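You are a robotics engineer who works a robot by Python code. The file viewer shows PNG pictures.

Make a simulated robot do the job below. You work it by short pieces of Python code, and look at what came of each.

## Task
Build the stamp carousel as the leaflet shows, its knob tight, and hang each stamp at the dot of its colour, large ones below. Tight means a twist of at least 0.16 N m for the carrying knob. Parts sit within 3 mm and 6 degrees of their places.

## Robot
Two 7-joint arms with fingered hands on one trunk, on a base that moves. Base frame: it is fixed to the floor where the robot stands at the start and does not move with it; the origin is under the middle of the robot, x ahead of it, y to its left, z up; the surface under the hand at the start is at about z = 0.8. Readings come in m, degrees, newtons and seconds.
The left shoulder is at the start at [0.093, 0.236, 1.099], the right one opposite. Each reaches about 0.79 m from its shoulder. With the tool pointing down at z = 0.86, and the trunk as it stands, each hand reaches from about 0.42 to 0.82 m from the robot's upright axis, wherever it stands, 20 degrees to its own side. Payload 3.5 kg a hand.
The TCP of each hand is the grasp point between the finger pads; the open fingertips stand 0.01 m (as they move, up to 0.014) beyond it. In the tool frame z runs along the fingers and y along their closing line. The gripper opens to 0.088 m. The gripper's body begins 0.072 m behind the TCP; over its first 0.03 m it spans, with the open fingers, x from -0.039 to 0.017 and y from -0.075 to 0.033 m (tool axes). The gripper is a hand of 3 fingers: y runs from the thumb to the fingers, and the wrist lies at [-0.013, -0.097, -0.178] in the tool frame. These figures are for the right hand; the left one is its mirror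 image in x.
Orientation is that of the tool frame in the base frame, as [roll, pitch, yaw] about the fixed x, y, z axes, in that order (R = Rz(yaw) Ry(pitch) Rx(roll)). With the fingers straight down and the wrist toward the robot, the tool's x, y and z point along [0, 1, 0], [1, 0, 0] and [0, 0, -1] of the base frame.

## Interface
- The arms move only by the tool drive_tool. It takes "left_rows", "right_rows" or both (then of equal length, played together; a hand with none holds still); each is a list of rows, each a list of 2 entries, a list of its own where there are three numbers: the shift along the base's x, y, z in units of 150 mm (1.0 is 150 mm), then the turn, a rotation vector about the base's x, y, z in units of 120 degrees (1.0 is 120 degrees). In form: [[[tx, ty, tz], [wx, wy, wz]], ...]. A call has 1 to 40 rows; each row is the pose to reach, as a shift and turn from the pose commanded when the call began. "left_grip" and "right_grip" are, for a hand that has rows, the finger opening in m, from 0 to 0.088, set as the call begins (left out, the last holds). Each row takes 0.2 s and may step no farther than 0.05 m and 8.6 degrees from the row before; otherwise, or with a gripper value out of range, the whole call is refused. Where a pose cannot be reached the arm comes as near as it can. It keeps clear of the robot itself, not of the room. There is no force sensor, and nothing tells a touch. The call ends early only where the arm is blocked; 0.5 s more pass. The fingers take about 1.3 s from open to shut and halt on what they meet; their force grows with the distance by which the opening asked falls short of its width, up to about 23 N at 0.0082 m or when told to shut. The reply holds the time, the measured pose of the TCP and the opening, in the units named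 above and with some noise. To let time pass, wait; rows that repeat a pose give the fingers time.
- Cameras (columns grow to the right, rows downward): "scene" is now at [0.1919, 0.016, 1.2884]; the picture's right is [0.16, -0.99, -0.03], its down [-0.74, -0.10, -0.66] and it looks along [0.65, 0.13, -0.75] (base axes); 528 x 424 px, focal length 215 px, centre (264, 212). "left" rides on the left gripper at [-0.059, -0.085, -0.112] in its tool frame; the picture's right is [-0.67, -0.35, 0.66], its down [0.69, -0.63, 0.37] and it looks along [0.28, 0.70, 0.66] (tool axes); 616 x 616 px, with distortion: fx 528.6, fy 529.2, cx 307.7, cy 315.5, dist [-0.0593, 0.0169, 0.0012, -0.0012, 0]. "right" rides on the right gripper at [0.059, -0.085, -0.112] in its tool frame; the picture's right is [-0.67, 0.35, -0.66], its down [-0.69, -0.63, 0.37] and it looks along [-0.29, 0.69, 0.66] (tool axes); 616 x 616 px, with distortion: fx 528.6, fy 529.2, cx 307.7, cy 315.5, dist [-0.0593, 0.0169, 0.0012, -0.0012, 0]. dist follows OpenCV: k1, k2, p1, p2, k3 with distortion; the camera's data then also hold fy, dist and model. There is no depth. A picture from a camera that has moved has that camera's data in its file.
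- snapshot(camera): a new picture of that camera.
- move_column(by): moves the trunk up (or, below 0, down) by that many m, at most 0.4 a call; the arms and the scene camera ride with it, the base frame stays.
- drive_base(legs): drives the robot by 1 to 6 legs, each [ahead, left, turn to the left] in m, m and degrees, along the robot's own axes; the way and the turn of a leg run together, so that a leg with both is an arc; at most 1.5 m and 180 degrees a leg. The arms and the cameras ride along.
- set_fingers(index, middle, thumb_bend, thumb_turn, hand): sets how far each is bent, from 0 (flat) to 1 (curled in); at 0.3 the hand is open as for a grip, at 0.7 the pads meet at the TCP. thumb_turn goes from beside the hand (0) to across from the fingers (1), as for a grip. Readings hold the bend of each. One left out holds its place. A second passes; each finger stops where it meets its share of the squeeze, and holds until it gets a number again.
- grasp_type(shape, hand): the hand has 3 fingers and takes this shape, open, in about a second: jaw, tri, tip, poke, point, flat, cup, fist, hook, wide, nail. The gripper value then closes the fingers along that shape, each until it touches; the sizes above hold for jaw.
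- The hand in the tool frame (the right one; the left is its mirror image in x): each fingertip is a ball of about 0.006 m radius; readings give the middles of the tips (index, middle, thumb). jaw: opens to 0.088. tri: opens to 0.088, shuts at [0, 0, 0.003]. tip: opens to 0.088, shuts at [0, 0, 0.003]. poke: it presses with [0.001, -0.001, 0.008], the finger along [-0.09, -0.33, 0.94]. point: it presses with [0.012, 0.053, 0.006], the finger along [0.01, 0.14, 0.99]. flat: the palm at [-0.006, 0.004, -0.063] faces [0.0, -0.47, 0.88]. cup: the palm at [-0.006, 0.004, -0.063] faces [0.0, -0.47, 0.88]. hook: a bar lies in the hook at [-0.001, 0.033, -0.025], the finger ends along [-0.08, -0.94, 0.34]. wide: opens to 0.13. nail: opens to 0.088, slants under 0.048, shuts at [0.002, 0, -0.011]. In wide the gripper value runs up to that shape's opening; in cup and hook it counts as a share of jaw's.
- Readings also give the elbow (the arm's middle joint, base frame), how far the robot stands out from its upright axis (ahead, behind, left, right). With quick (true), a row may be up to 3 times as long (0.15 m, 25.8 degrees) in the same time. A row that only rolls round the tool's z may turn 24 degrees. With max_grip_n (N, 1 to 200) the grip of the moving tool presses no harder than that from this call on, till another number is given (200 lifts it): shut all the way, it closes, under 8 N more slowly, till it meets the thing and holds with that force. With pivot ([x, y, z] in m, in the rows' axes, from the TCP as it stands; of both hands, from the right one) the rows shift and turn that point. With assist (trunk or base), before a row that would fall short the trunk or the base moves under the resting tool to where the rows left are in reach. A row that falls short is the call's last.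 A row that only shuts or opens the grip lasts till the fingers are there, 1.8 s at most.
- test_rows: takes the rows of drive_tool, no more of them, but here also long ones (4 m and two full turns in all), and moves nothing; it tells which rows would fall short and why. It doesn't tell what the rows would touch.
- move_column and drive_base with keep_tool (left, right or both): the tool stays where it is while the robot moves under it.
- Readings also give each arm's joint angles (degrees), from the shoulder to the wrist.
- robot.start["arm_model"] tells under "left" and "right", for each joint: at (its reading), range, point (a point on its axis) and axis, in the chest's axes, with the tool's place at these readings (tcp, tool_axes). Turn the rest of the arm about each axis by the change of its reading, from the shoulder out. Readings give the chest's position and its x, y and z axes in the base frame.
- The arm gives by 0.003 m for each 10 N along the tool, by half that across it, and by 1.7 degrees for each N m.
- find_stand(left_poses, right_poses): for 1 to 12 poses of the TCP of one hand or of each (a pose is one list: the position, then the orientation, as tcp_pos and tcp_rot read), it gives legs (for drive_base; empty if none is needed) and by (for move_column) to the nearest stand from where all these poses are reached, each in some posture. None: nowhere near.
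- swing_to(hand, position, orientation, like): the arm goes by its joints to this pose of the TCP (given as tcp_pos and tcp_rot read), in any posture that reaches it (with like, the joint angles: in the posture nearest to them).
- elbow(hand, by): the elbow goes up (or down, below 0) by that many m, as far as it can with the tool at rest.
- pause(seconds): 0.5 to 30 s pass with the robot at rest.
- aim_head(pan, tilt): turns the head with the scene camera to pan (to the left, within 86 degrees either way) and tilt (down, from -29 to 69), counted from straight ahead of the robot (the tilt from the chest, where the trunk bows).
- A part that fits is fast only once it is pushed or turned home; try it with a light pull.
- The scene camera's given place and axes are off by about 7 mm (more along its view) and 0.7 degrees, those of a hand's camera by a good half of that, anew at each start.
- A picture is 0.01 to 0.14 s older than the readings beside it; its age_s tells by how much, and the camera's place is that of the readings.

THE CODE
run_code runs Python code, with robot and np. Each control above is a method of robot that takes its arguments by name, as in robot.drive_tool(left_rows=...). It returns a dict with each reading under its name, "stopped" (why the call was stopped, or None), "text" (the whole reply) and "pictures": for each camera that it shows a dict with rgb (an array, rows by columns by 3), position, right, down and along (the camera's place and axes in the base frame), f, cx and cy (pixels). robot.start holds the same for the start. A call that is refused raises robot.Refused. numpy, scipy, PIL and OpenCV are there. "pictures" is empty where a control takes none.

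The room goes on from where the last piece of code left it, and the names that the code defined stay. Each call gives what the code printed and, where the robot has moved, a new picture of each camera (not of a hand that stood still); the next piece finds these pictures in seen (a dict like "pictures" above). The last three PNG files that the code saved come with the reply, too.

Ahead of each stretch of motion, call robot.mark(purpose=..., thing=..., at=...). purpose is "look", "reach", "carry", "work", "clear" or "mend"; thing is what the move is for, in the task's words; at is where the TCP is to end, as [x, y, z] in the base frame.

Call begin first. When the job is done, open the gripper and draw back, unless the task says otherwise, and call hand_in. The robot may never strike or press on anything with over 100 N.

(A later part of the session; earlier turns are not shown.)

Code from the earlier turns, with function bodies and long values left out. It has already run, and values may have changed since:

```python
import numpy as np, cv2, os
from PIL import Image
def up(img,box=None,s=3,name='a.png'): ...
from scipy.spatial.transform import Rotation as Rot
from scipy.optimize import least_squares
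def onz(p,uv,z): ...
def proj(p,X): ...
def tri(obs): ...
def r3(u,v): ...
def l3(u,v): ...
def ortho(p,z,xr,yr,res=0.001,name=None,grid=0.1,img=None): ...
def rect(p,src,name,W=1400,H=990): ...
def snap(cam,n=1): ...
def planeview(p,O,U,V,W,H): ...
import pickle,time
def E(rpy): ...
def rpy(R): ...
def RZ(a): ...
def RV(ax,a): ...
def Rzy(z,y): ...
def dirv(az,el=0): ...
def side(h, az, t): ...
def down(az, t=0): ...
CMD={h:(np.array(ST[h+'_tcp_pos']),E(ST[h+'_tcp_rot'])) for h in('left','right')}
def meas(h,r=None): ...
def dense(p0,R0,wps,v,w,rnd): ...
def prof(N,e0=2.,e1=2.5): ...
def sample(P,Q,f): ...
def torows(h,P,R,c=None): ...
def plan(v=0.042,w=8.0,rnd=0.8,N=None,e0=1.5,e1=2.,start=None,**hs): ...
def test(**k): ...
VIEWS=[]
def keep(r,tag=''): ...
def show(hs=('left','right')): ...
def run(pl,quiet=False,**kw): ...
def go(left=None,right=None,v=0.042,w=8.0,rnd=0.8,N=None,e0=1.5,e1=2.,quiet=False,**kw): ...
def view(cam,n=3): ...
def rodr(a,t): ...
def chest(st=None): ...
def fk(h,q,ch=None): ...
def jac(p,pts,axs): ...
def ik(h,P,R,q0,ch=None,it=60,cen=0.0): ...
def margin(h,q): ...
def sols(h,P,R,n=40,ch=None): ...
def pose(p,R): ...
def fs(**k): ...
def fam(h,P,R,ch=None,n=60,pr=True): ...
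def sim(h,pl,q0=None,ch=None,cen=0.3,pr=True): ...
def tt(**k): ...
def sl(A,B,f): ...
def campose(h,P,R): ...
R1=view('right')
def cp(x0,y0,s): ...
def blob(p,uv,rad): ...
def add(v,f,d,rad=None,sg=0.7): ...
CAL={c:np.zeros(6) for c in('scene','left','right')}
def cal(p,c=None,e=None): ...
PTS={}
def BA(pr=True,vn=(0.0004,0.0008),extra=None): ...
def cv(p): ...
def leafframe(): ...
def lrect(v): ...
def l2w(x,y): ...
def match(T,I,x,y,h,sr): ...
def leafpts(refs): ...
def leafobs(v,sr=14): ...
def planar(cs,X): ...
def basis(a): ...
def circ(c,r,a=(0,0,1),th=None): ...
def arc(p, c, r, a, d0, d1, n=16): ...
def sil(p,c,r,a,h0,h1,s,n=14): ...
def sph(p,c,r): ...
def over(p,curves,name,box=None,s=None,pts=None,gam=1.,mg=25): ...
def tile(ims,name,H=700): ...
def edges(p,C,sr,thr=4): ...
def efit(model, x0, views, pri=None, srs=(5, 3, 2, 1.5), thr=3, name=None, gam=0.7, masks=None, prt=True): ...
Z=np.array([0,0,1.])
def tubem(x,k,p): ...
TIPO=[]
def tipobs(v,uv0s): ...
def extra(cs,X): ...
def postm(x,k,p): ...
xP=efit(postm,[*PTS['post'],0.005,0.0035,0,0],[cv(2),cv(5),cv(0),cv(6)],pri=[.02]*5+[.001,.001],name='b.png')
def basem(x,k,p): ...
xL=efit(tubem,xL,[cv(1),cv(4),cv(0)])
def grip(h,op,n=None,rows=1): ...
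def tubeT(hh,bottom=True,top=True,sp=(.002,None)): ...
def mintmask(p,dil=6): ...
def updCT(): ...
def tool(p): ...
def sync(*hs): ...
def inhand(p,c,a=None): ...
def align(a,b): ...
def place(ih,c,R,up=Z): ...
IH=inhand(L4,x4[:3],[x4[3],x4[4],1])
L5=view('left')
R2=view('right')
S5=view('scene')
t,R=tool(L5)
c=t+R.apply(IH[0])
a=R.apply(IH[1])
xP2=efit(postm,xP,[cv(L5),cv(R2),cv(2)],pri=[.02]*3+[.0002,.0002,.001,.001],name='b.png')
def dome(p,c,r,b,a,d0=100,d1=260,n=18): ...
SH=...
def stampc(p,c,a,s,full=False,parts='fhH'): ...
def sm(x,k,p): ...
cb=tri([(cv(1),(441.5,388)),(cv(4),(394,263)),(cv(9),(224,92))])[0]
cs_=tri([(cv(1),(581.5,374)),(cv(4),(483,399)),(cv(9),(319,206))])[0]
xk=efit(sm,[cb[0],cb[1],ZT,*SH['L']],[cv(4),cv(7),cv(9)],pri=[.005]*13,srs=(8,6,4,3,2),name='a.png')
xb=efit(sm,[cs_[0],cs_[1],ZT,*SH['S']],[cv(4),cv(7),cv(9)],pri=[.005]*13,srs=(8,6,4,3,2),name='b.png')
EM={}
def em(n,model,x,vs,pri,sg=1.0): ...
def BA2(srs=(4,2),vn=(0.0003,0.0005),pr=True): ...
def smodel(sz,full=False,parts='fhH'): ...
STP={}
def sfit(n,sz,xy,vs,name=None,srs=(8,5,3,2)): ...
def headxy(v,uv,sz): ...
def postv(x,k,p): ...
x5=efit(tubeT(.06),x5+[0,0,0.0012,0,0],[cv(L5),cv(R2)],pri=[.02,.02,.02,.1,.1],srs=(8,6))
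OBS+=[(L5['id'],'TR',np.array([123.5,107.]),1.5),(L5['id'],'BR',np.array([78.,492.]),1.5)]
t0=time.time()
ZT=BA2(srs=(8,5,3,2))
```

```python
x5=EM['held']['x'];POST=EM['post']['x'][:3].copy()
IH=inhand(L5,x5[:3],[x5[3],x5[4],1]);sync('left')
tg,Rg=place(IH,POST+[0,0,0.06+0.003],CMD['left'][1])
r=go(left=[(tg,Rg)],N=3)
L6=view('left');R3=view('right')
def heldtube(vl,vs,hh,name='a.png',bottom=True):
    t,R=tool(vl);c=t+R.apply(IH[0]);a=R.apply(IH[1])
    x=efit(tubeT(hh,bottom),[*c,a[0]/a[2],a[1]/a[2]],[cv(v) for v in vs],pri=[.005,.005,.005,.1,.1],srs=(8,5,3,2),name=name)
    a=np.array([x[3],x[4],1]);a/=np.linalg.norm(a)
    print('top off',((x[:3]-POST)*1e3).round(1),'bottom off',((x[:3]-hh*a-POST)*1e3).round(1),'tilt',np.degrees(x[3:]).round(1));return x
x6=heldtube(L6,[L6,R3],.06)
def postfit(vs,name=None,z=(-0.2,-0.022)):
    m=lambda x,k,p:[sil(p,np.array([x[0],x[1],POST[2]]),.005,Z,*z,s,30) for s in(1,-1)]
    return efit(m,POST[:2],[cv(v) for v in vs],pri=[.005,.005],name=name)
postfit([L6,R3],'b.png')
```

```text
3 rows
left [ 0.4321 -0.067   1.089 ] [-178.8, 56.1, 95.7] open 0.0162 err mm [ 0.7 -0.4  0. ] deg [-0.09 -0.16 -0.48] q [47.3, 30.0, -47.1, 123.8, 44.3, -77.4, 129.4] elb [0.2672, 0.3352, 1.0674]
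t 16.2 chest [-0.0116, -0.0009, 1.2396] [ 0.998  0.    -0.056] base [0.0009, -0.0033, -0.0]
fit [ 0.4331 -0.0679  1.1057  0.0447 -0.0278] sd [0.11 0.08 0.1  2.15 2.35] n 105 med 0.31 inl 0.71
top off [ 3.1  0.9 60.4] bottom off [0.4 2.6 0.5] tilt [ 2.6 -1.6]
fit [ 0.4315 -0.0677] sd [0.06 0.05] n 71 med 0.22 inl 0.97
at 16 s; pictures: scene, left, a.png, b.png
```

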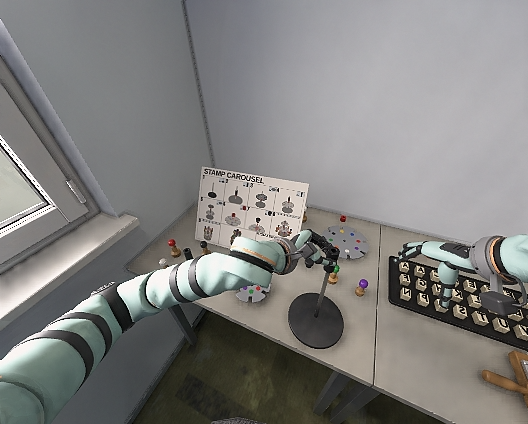

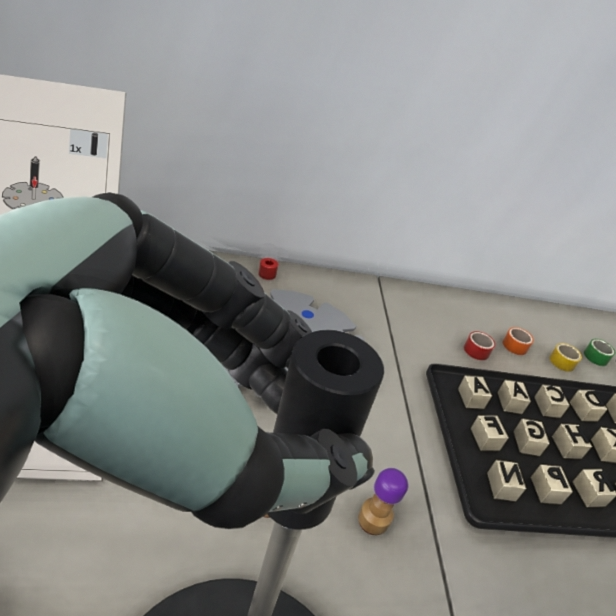

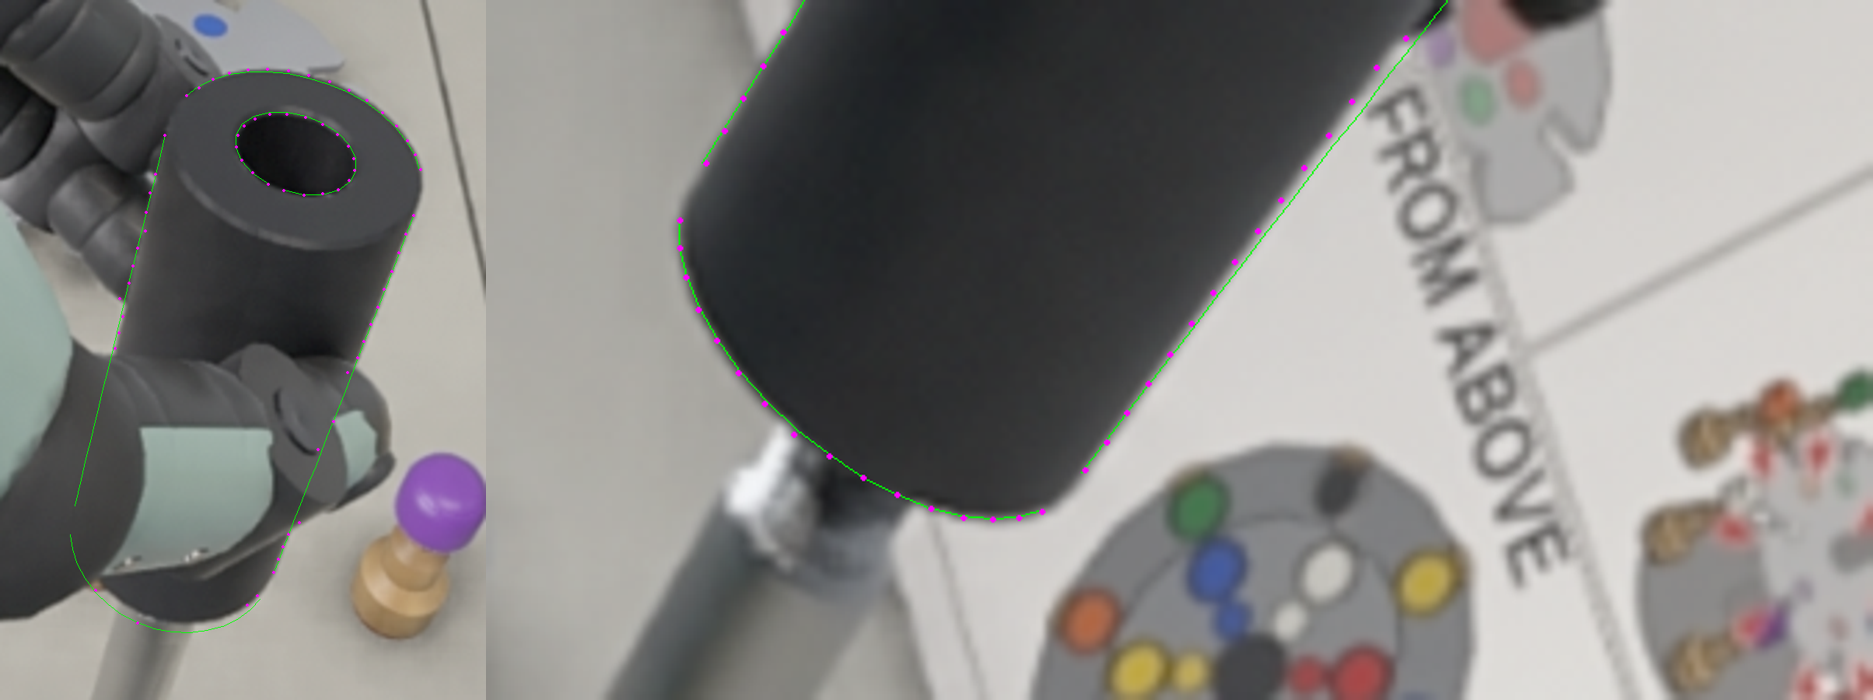

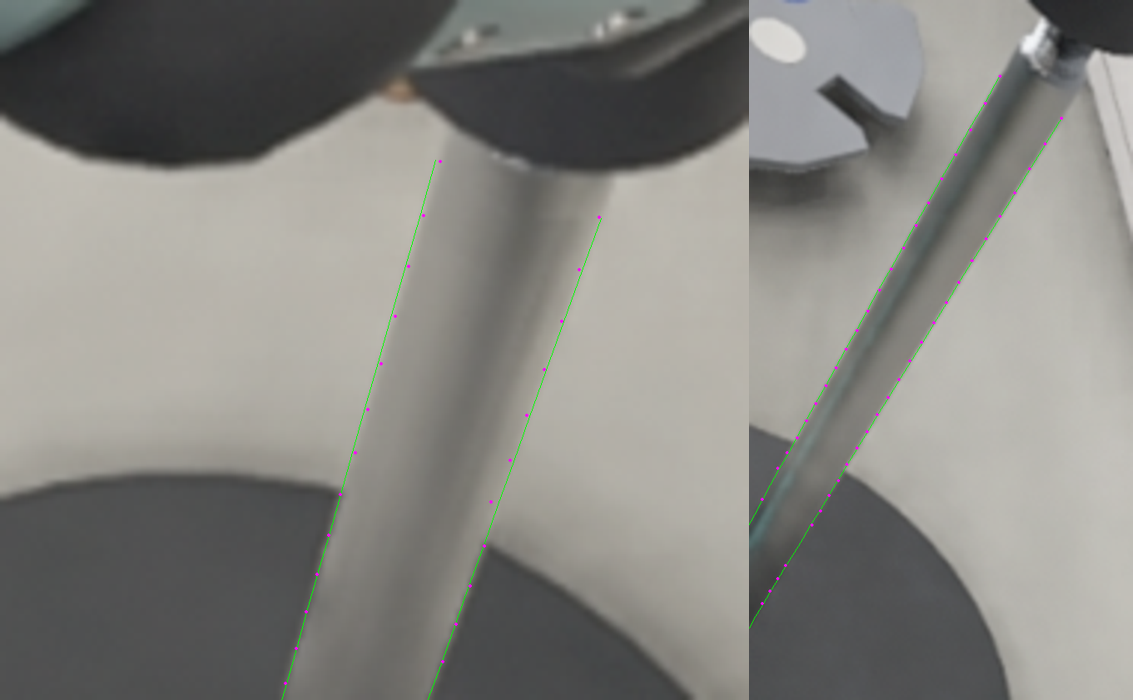

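```python
for v in(R1,R2,R3): print(v['position'],v['along'],v['st']['right_tcp_pos'],blob(v,(289,297),7),blob(v,(205,286),17))
def basev(x,k,p): return basem([x[0],x[1],x[2],.0798,ZT+.001],k,p)
em('base',basev,[*POST[:2],0.811],[2,5,0,6,L5,R2,L6,R3],[.02]*3)
for v in(L6,R3): print(leafobs(v['id']));EM['post']['vs'].append(v['id']);EM['st_Spurple']['vs'].append(v['id'])
EM['st_Lgreen']['vs'].append(R3['id'])
def postv(x,k,p): return postm([x[0],x[1],x[2],.005,x[3],0,0],k,p)[:3 if p['id'] in(2,5,R2['id']) else 2]
EM['post']['model']=postv
for n in('Bgreen','Borange','Bwhite','Bpurple','Bred'): OBS.append((R3['id'],n,blob(R3,proj(cv(R3),PTS[n]),7),.3))
OBS.append((L6['id'],'Bblue',blob(L6,(308,314),6),.4))
em('held2',tubeT(.06),x6,[L6,R3],[.02,.02,.02,.1,.1])
ZT=BA2(srs=(8,5,3,2),vn=(0.0007,0.002))
tile([over(cv(v),tubeT(.06)(EM['held2']['x'],0,cv(v))+postv(EM['post']['x'],0,cv(v)),None,gam=.7) for v in(L6,R3)],'b.png',900)
```

```text
[ 0.2934 -0.2131  1.199 ] [ 0.751   0.0764 -0.656 ] [0.3985, -0.2255, 1.0878] [288.4154 297.2685] [203.7327 287.6005]
[ 0.2939 -0.2154  1.2002] [ 0.7508  0.0766 -0.6561] [0.3972, -0.2277, 1.0876] [287.6103 296.753 ] [202.7644 286.7876]
[ 0.2939 -0.2153  1.2002] [ 0.7507  0.0767 -0.6562] [0.3972, -0.2276, 1.0876] [287.7193 296.7279] [202.825  286.7771]
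1
18
scene [-4.  -2.6  4.4] [ 0.29 -0.52  0.36] sd [1.  1.2 1. ] [0.1  0.1  0.09]
left [1.5 2.7 5.7] [0.11 0.04 0.3 ] sd [0.4 0.5 0.9] [0.07 0.08 0.07]
right [ 0.9  2.1 -2.2] [-0.56  0.03 -0.04] sd [0.6 0.6 1. ] [0.09 0.07 0.08]
st_Lblack [0.6107 0.3385 0.7989] [np.float64(0.31), np.float64(0.22), np.float64(0.24), np.float64(0.31)]
st_Sblue [0.5539 0.2556 0.7991] [np.float64(0.23), np.float64(0.2), np.float64(0.21), np.float64(0.21)]
st_Lgreen [ 0.5738 -0.1283  0.7989] [np.float64(0.2), np.float64(0.21), np.float64(0.22), np.float64(0.2)]
st_Spurple [ 0.538  -0.2125  0.7989] [np.float64(0.22), np.float64(0.2), np.float64(0.24), np.float64(0.17), np.float64(0.15), np.float64(0.23)]
st_Lred [0.6021 0.4611 0.7988] [np.float64(0.19), np.float64(0.29), np.float64(0.25), np.float64(0.2)]
post [ 0.4305 -0.0691  1.0457  0.0035] [np.float64(0.22), np.float64(0.29), np.float64(0.19), np.float64(0.16), np.float64(0.28), np.float64(0.29), np.float64(0.19), np.float64(0.26)]
tubeL [0.5561 0.3738 0.8887] [np.float64(0.29), np.float64(0.33), np.float64(0.32), np.float64(0.32)]
held [ 0.4315 -0.069   1.1189 -0.0099  0.0603] [np.float64(0.23), np.float64(0.15)]
base [ 0.4304 -0.0692  0.8093] [np.float64(0.15), np.float64(0.06), np.float64(0.09), np.float64(0.08), np.float64(0.05), np.float64(0.05), np.float64(0.1), np.float64(0.08)]
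held2 [ 0.4311 -0.0685  1.1075  0.0257 -0.012 ] [np.float64(0.18), np.float64(0.18)]
zt [0.7989] tipoff [-0.0649 -0.1989  0.2375]
{0: (np.float64(0.1), np.float64(0.02), np.float64(0.05)), 1: (np.float64(1.0), np.float64(0.14), np.float64(0.02)), 2: (np.float64(0.5), np.float64(0.04), np.float64(0.03)), 4: (np.float64(0.0), np.float64(0.1), np.float64(0.02)), 5: (np.float64(0.8), np.float64(0.04), np.float64(0.02)), 6: (np.float64(0.2), np.float64(0.01), np.float64(0.05)), 7: (np.float64(0.7), np.float64(0.07), np.float64(0.02)), 8: (np.float64(0.0), np.float64(0.01), np.float64(0.05)), 9: (np.float64(1.3), np.float64(0.04), np.float64(0.04)), 12: (np.float64(0.8), np.float64(0.08), np.float64(0.35)), 13: (np.float64(0.3), np.float64(0.02), np.float64(0.01)), 14: (np.float64(0.1), np.float64(0.01), np.float64(0.05)), 15: (np.float64(1.4), np.float64(0.06), np.float64(0.06)), 16: (np.float64(0.2), np.float64(0.03), np.float64(0.02))}
at 16 s; pictures: b.png
```

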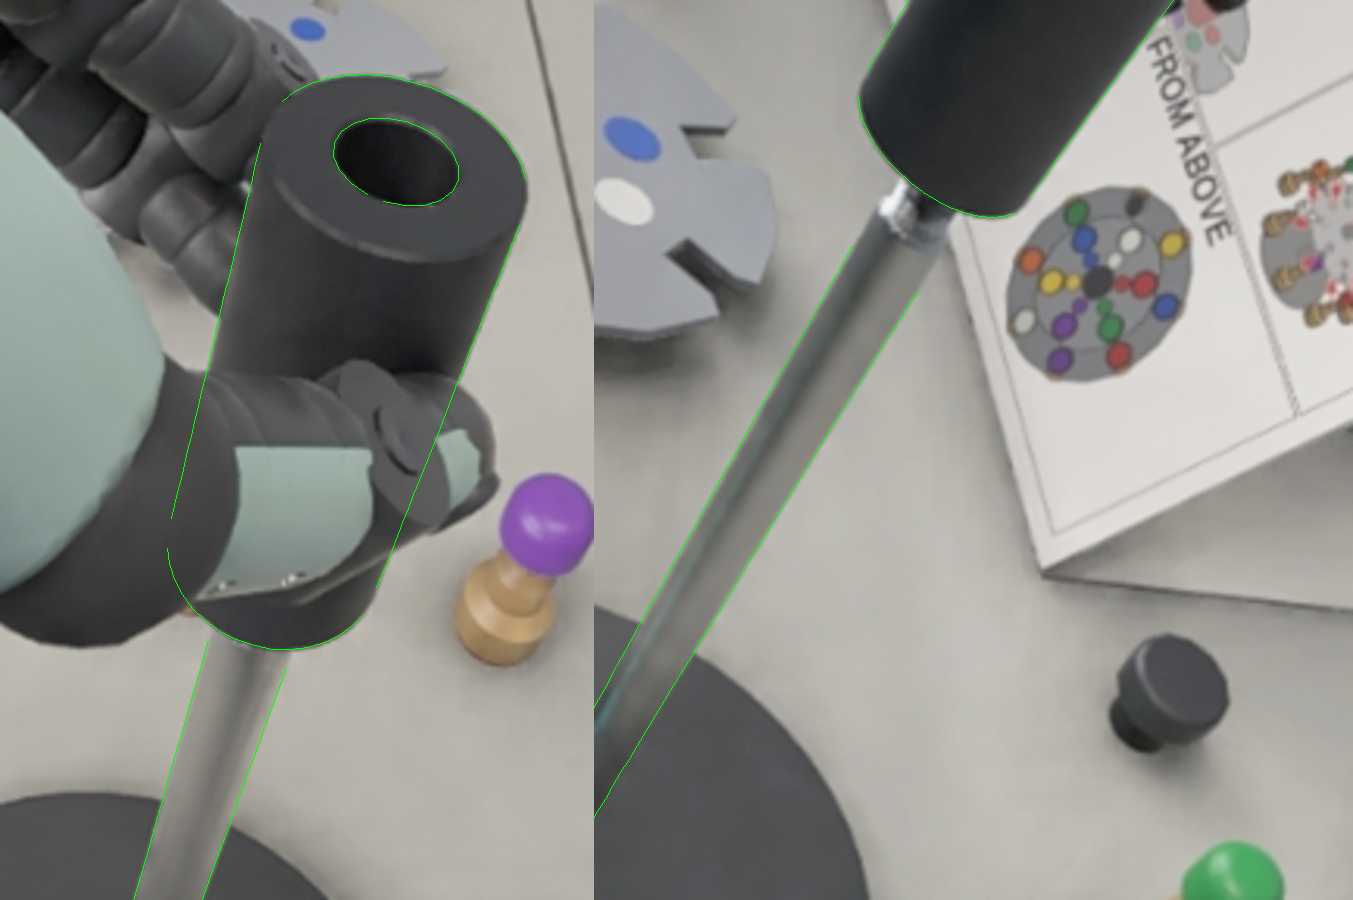

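```python
POST=EM['post']['x'][:3].copy()
def delta(h,c,a,c2,up=Z):
    # commanded pose that takes the held point c (axis a) to c2 (axis up)
    p,R=CMD[h];dR=align(a,up) if a is not None else Rot.identity();return np.array(c2)+dR.apply(p-np.array(c)),dR*R
x6=EM['held2']['x']
IH=inhand(L6,x6[:3],[x6[3],x6[4],1])
tg,Rg=delta('left',x6[:3],[x6[3],x6[4],1],POST+[0,0,0.061])
r=go(left=[(tg,Rg,0.3),(tg-[0,0,0.04],Rg)],v=0.010,rnd=0.3,e0=1,e1=1)
L7=view('left');R4=view('right')
x7=heldtube(L7,[L7,R4],.06);postfit([L7,R4],'b.png',z=(-.22,-.06))
```

```text
6 rows
left [ 0.4323 -0.0677  1.0496] [178.6, 56.6, 93.5] open 0.0162 err mm [ 1.1 -0.2  1.4] deg [ 0.22 -0.17 -0.51] q [41.9, 29.6, -50.2, 121.1, 34.6, -68.9, 125.8] elb [0.2459, 0.3434, 1.0445]
t 17.7 chest [-0.0109, -0.0008, 1.2385] [ 0.998  0.    -0.055] base [0.0009, -0.0033, -0.0]
fit [ 0.4313 -0.069   1.0679 -0.002  -0.0032] sd [0.08 0.05 0.08 2.54 1.93] n 157 med 0.55 inl 0.63
top off [ 0.8  0.1 22.2] bottom off [  0.9   0.2 -37.8] tilt [-0.1 -0.2]
fit [ 0.4306 -0.0691] sd [0.07 0.06] n 61 med 0.26 inl 0.95
at 18 s; pictures: scene, left, a.png, b.png
```

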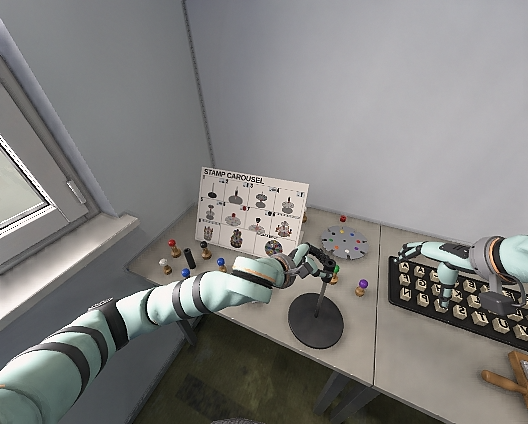

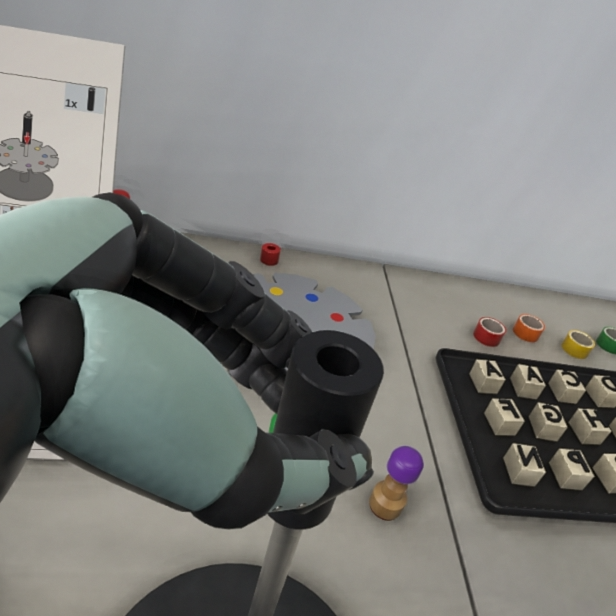

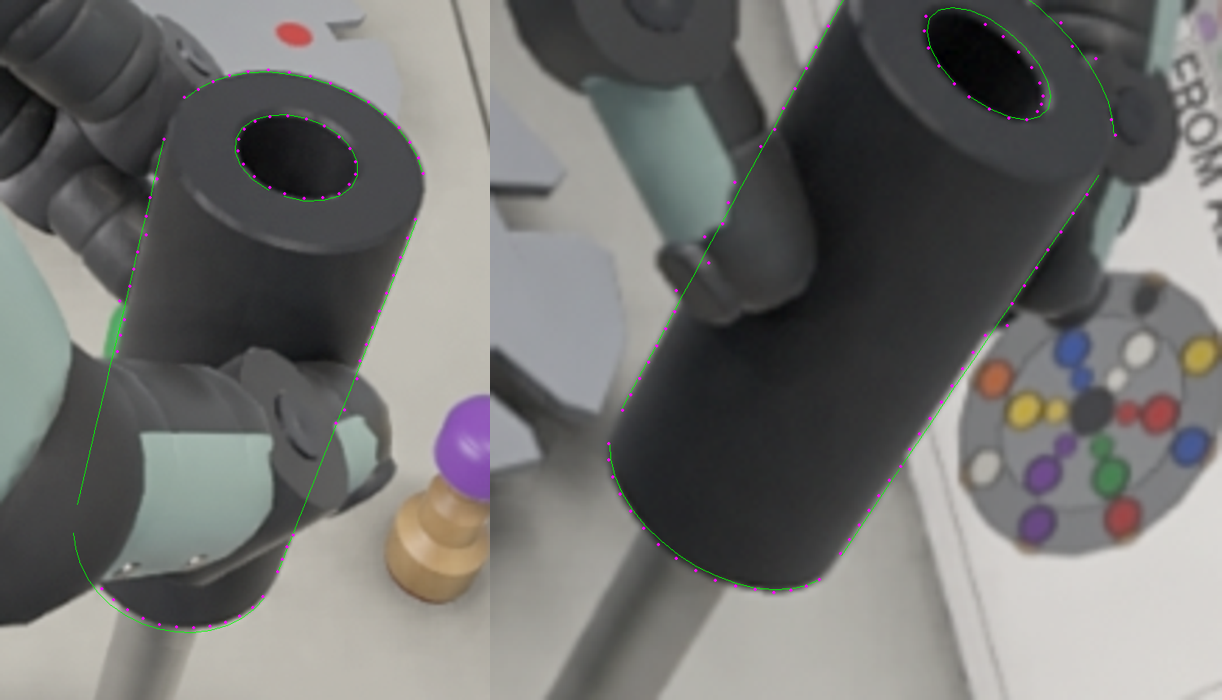

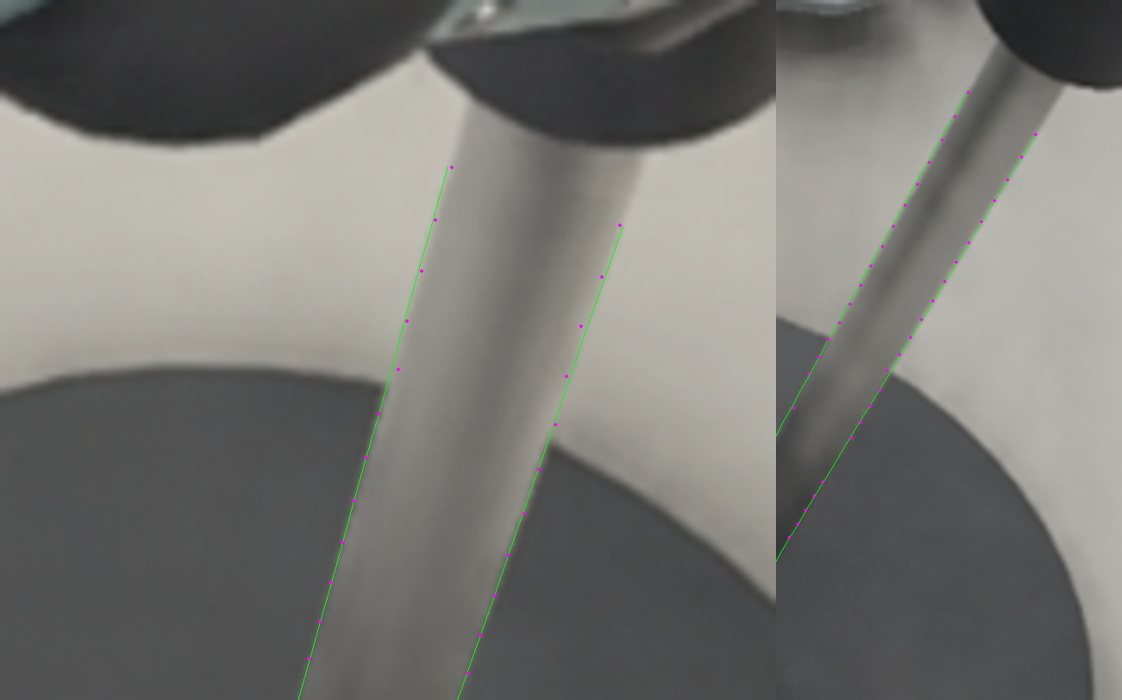

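```python
p0,R0=CMD['left'];tg=p0-[0,0,0.1965]
robot.mark(purpose='carry',thing='short spacer',at=tg.tolist())
tt(left=[(tg,None)])
r=go(left=[(tg,None)],v=0.022,e0=2,e1=4)
L8=view('left');R5=view('right')
x8=heldtube(L8,[L8,R5],.06);postfit([L8,R5],'b.png',z=(-.15,-.03))
```

```text
7 rows: every row is in reach
sim err max 0.0001 min margin [ 84.  39. 100.  24. 130.  96.  52.] end [ 18.  16. -46.  93.  14. -32.  94.]
12 rows
left [ 0.4305 -0.0672  0.857 ] [178.1, 57.0, 93.2] open 0.0171 err mm [-0.7  0.3  5.3] deg [-0.16 -0.47 -0.39] q [26.5, 22.9, -57.6, 94.3, 2.7, -32.4, 117.9] elb [0.1695, 0.3245, 0.9826]
t 20.4 chest [-0.0132, -0.0007, 1.2408] [ 0.999  0.    -0.053] base [0.0009, -0.0033, -0.0]
fit [ 0.4308 -0.0692  0.8724 -0.0493  0.0469] sd [0.14 0.11 0.19 2.22 2.75] n 70 med 0.44 inl 0.64
top off [   0.3   -0.1 -173.3] bottom off [   3.2   -2.9 -233.2] tilt [-2.8  2.7]
fit [ 0.4316 -0.0694] sd [0.05 0.03] n 88 med 0.29 inl 0.93
at 20 s; pictures: scene, left, a.png, b.png
```

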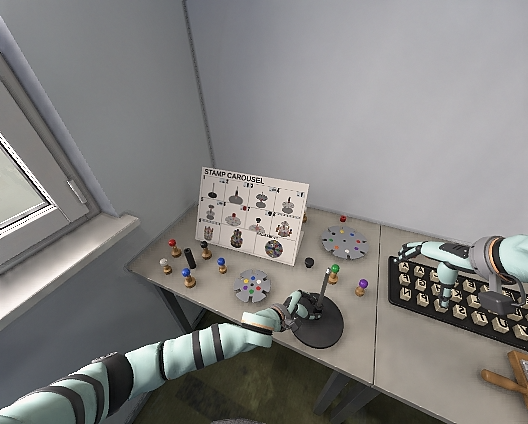

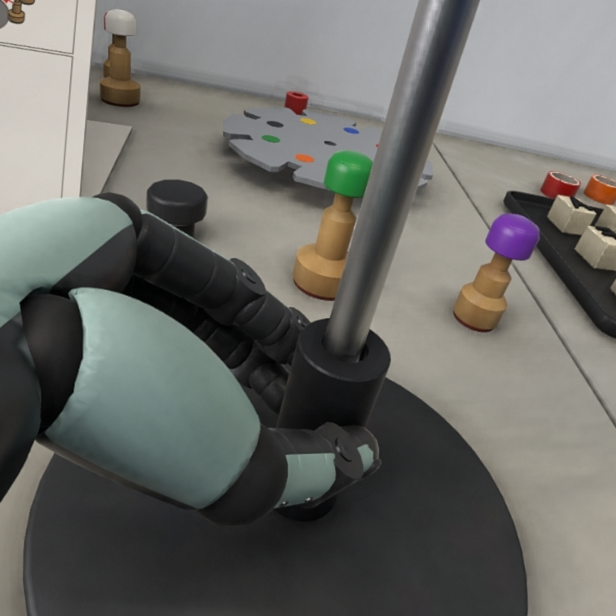

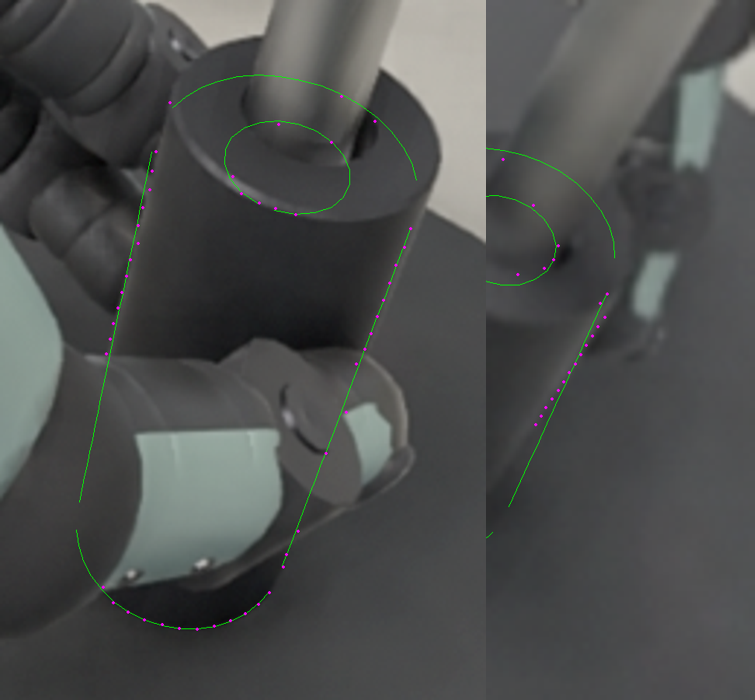

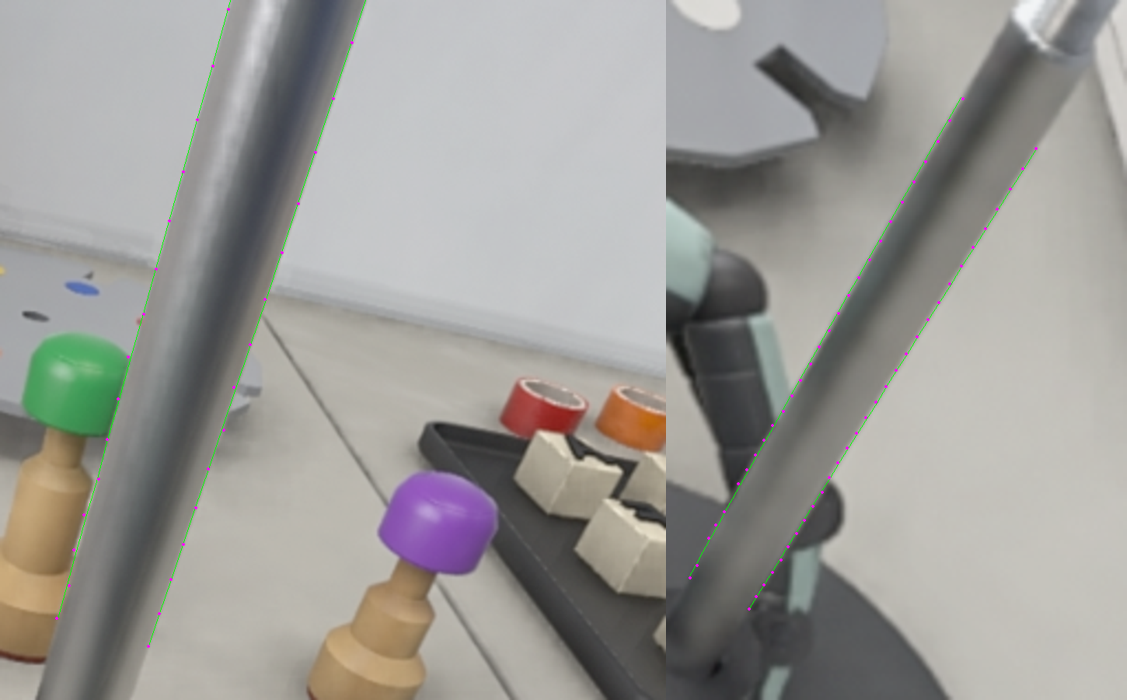

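```python
def reloc(v,models,pts=(),srs=(6,4,2),pri=(0.0008,0.002),name=None):
    # refine this view's pose on fixed things
    e=np.zeros(6);pr=np.array([pri[0]]*3+[pri[1]]*3)
    for sr in srs:
        p=cal(v,None,e);ed=[np.concatenate(a) for a in zip(*[edges(p,c,sr,4) for m in models for c in m(p)])] if models else None
        def res(e):
            p=cal(v,None,e);r=[e/pr]
            if models: r.append((((proj(p,np.concatenate([c for m in models for c in m(p)]))-ed[0])*ed[1]).sum(1))[ed[2]]/1.0)
            for X,uv in pts: r.append((proj(p,X)-uv)/0.4)
            return np.concatenate(r)
        s=least_squares(res,e,loss='cauchy',f_scale=max(1.5,sr/2),x_scale=pr,max_nfev=15);e=s.x
    v['e']=e;print('reloc',v['id'],(e[:3]*1e3).round(1),np.degrees(e[3:]).round(2),'med %.2f'%np.median(np.abs(s.fun[6:])))
    if name: over(cv(v),[c for m in models for c in m(cv(v))],name,gam=.7)
def M(n): return lambda p:EM[n]['model'](EM[n]['x'],0,p)
reloc(L8,[M('st_Lgreen'),M('st_Spurple')],[(PTS[n],blob(L8,proj(cv(L8),PTS[n]),9)) for n in('Bgreen','Borange','Byellow','Bblue')])
c=onz(cv(L8),(344,349),0.875);print(c)
m=lambda x,k,p:tubeT(.06)([*x,0,0],k,p)
x8=efit(m,[POST[0],POST[1],0.876],[cv(L8)],pri=[.003,.003,.01],srs=(10,6,3,2),name='a.png',gam=.5)
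xb8=efit(lambda x,k,p:[arc(p,np.array(x[:3]),.0795,Z,50,310,80)],EM['base']['x'],[cv(L8)],srs=(10,6,3,2),name='b.png')
print(tool(L8)[0],tool(L7)[0],IH)
up(L8['rgb'],(200,90,450,260),6,'c.png')
```

```text
reloc 19 [ 0.3 -0.3 -0.6] [0.01 0.03 0.16] med 0.32
[ 0.433  -0.0714  0.875 ]
fit [ 0.4302 -0.0695  0.8787] sd [0.12 0.08 0.14] n 62 med 0.29 inl 0.76
fit [ 0.4303 -0.0687  0.8097] sd [0.13 0.05 0.08] n 40 med 0.17 inl 0.90
[ 0.4313 -0.0672  0.8558] [ 0.4333 -0.068   1.049 ] (array([-0.0175, -0.0027, -0.009 ]), array([-0.8372,  0.0132, -0.5468]))
at 20 s; pictures: a.png, b.png, c.png
```

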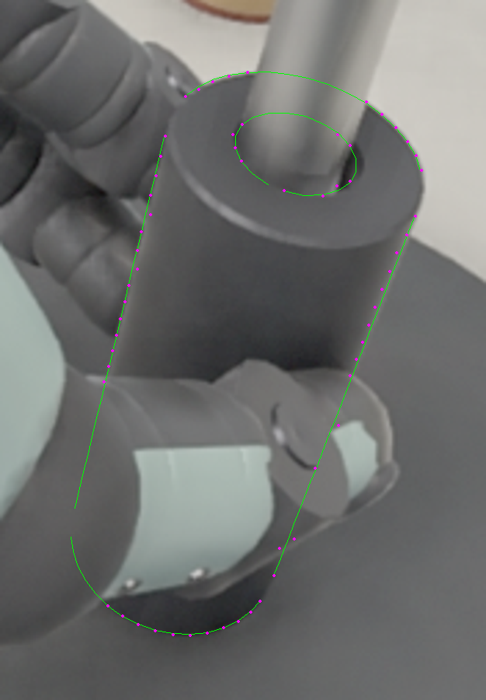

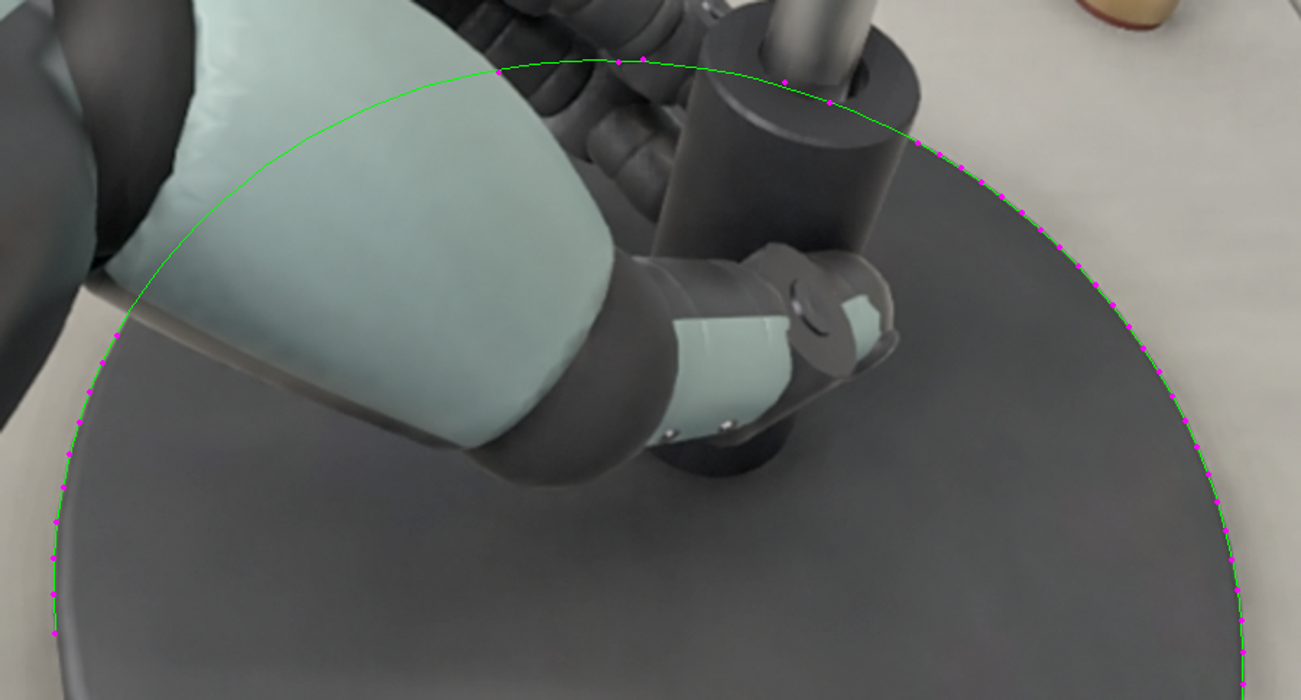

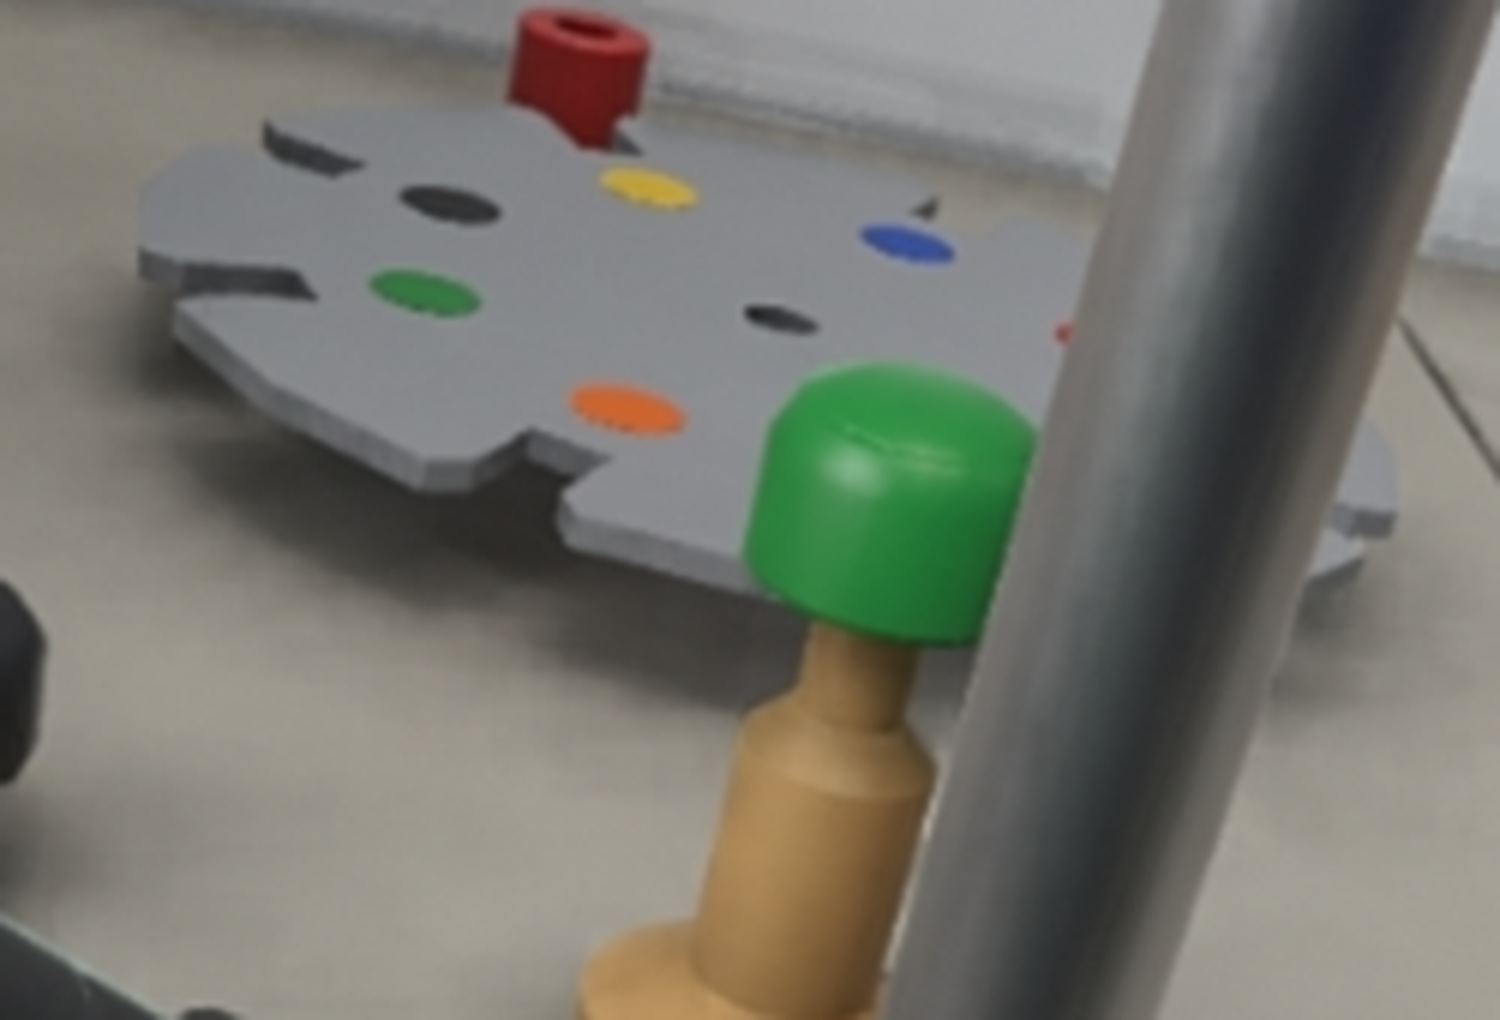

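```python
ims=[]
for v in(0,6,5):
    p=cv(v);cs=[arc(p,np.array([POST[0],POST[1],z]),.005,Z,-90,90) for z in(0.8097,0.8187)]
    uv=proj(p,[POST[0],POST[1],0.82]);w=14 if v!=5 else 40
    ims.append(over(p,cs,None,box=(int(max(0,uv[0]-w)),int(uv[1]-w),int(max(0,uv[0]-w)+2*w),int(uv[1]+w)),s=700/2/w,gam=.45))
tile(ims,'a.png')
p=cv(L8);over(p,[arc(p,np.array([POST[0],POST[1],z]),.012,Z,-90,90) for z in(0.8097,0.8187)],'b.png',box=(220,440,400,600),s=5,gam=.4);
c=onz(cv(5),(7,250),0.83)
```

```text
at 20 s; pictures: a.png, b.png
```

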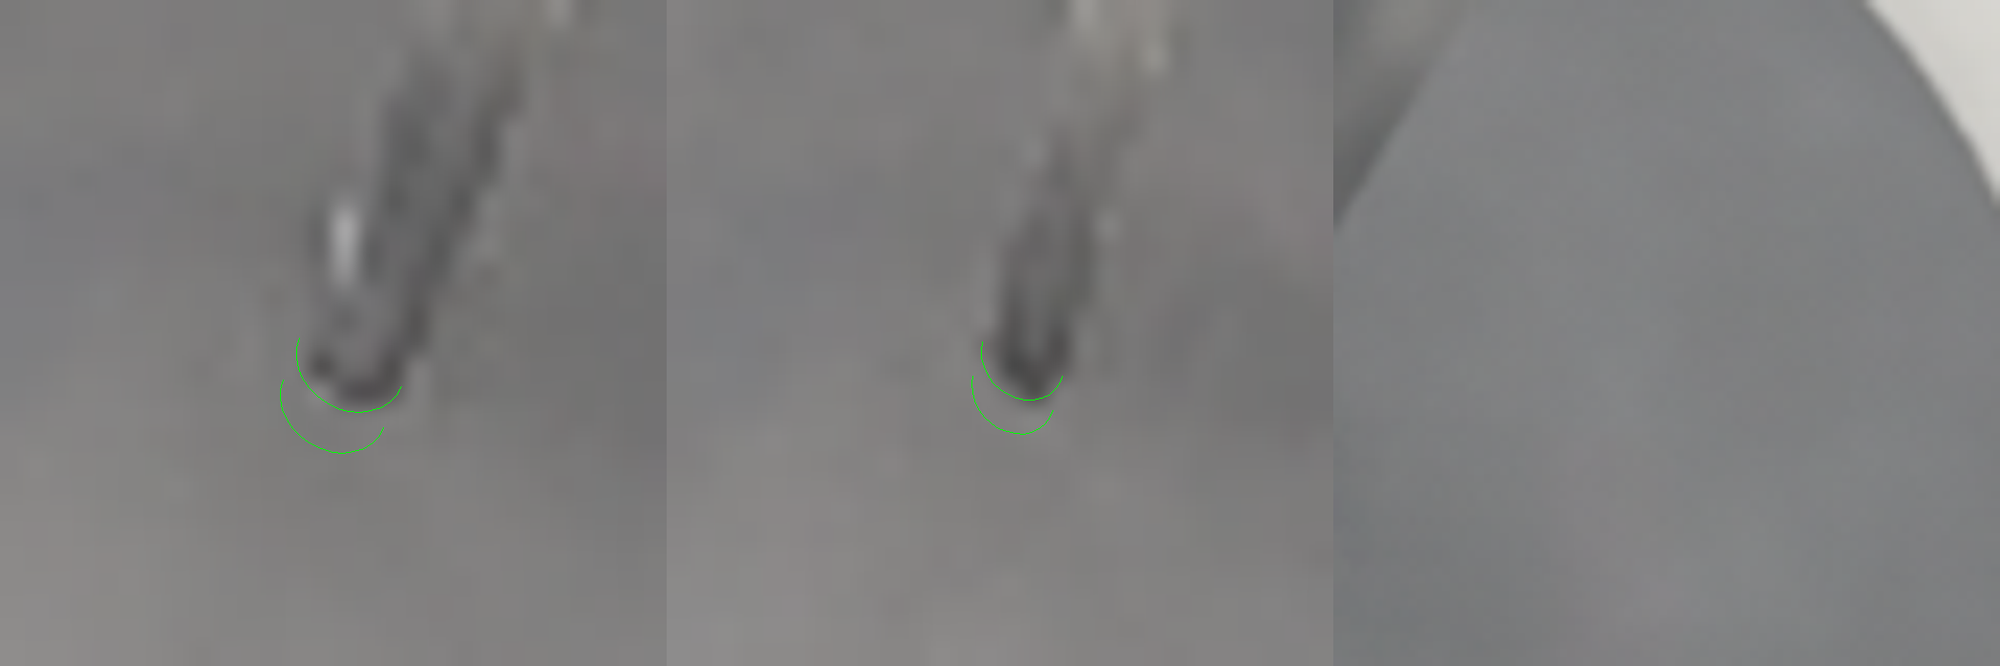

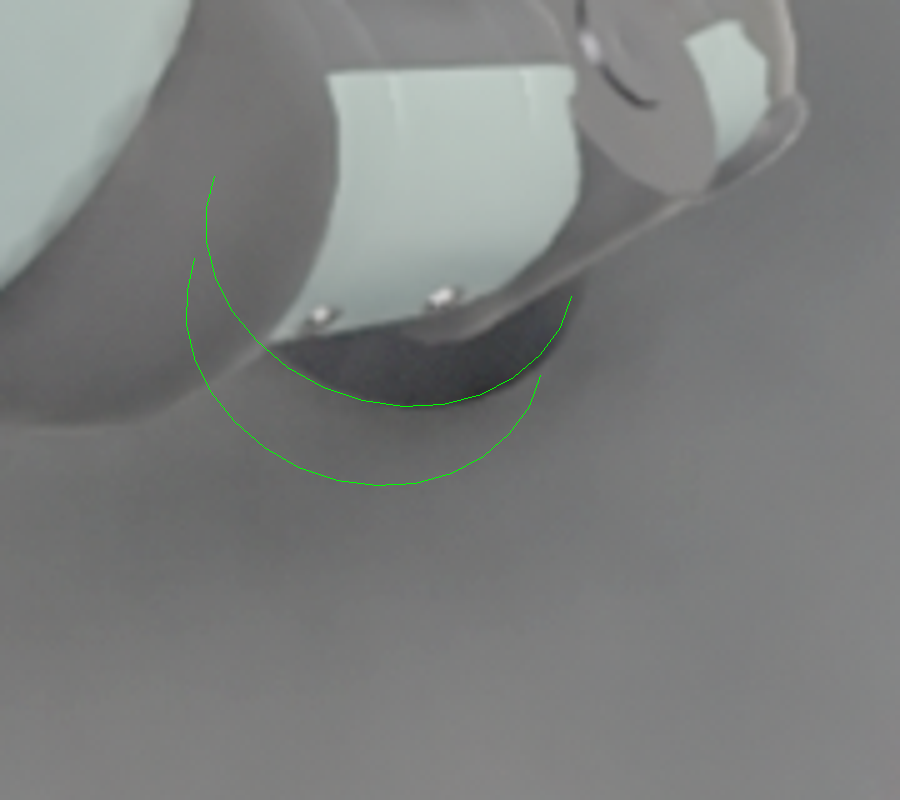

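```python
for P_ in([1.0,-0.2,0.95],[1.1,-0.2,0.95],[1.2,-0.2,0.95],[1.4,-0.2,0.95]):
    print(P_,fs(right_poses=[pose(P_,down(0,20))]).replace('\n',' '))
# disc outlines
o=ortho(cv(9),0.8225,(0.42,0.58),(0.06,0.22),0.0002,'a.png',grid=0.02)
o=ortho(cv(2),0.8225,(0.64,0.86),(-0.30,-0.08),0.00025,'b.png',grid=0.02)
for n in PTS:
    if n[0] in 'BS' or n in('TL','TR'): print(n,PTS[n])
```

```text
[1.0, -0.2, 0.95] legs: [[0.3, 0.15, 0.0]] by: -0.2
[1.1, -0.2, 0.95] legs: [[0.225, 0.075, 0.0], [0.0, 0.0, 30.0]] by: -0.2
[1.2, -0.2, 0.95] legs: None by: None
[1.4, -0.2, 0.95] legs: None by: None
BL [0.6848 0.4181 0.8025]
BR [0.61   0.0044 0.8024]
Bblack [ 0.7831 -0.1471  0.8203]
Bblue [ 0.7884 -0.2215  0.8203]
Bgreen [ 0.7448 -0.1343  0.8203]
Bh [ 0.7484 -0.1868  0.8203]
Borange [ 0.7086 -0.1523  0.8203]
Bpurple [ 0.7139 -0.2269  0.8203]
Bred [ 0.7522 -0.2396  0.8203]
Bwhite [ 0.6958 -0.1906  0.8203]
Byellow [ 0.8011 -0.1831  0.8203]
Sblue [0.5261 0.1385 0.8207]
Sgreen [0.4769 0.1336 0.8207]
Sh [0.5013 0.1365 0.8208]
Spurple [0.487  0.1561 0.8207]
Sred [0.4915 0.1138 0.8207]
Swhite [0.516  0.1166 0.8207]
Syellow [0.5116 0.1586 0.8207]
TL [0.8359 0.3938 1.063 ]
TR [ 0.7572 -0.0223  1.0645]
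at 20 s; pictures: scene, a.png, b.png
```

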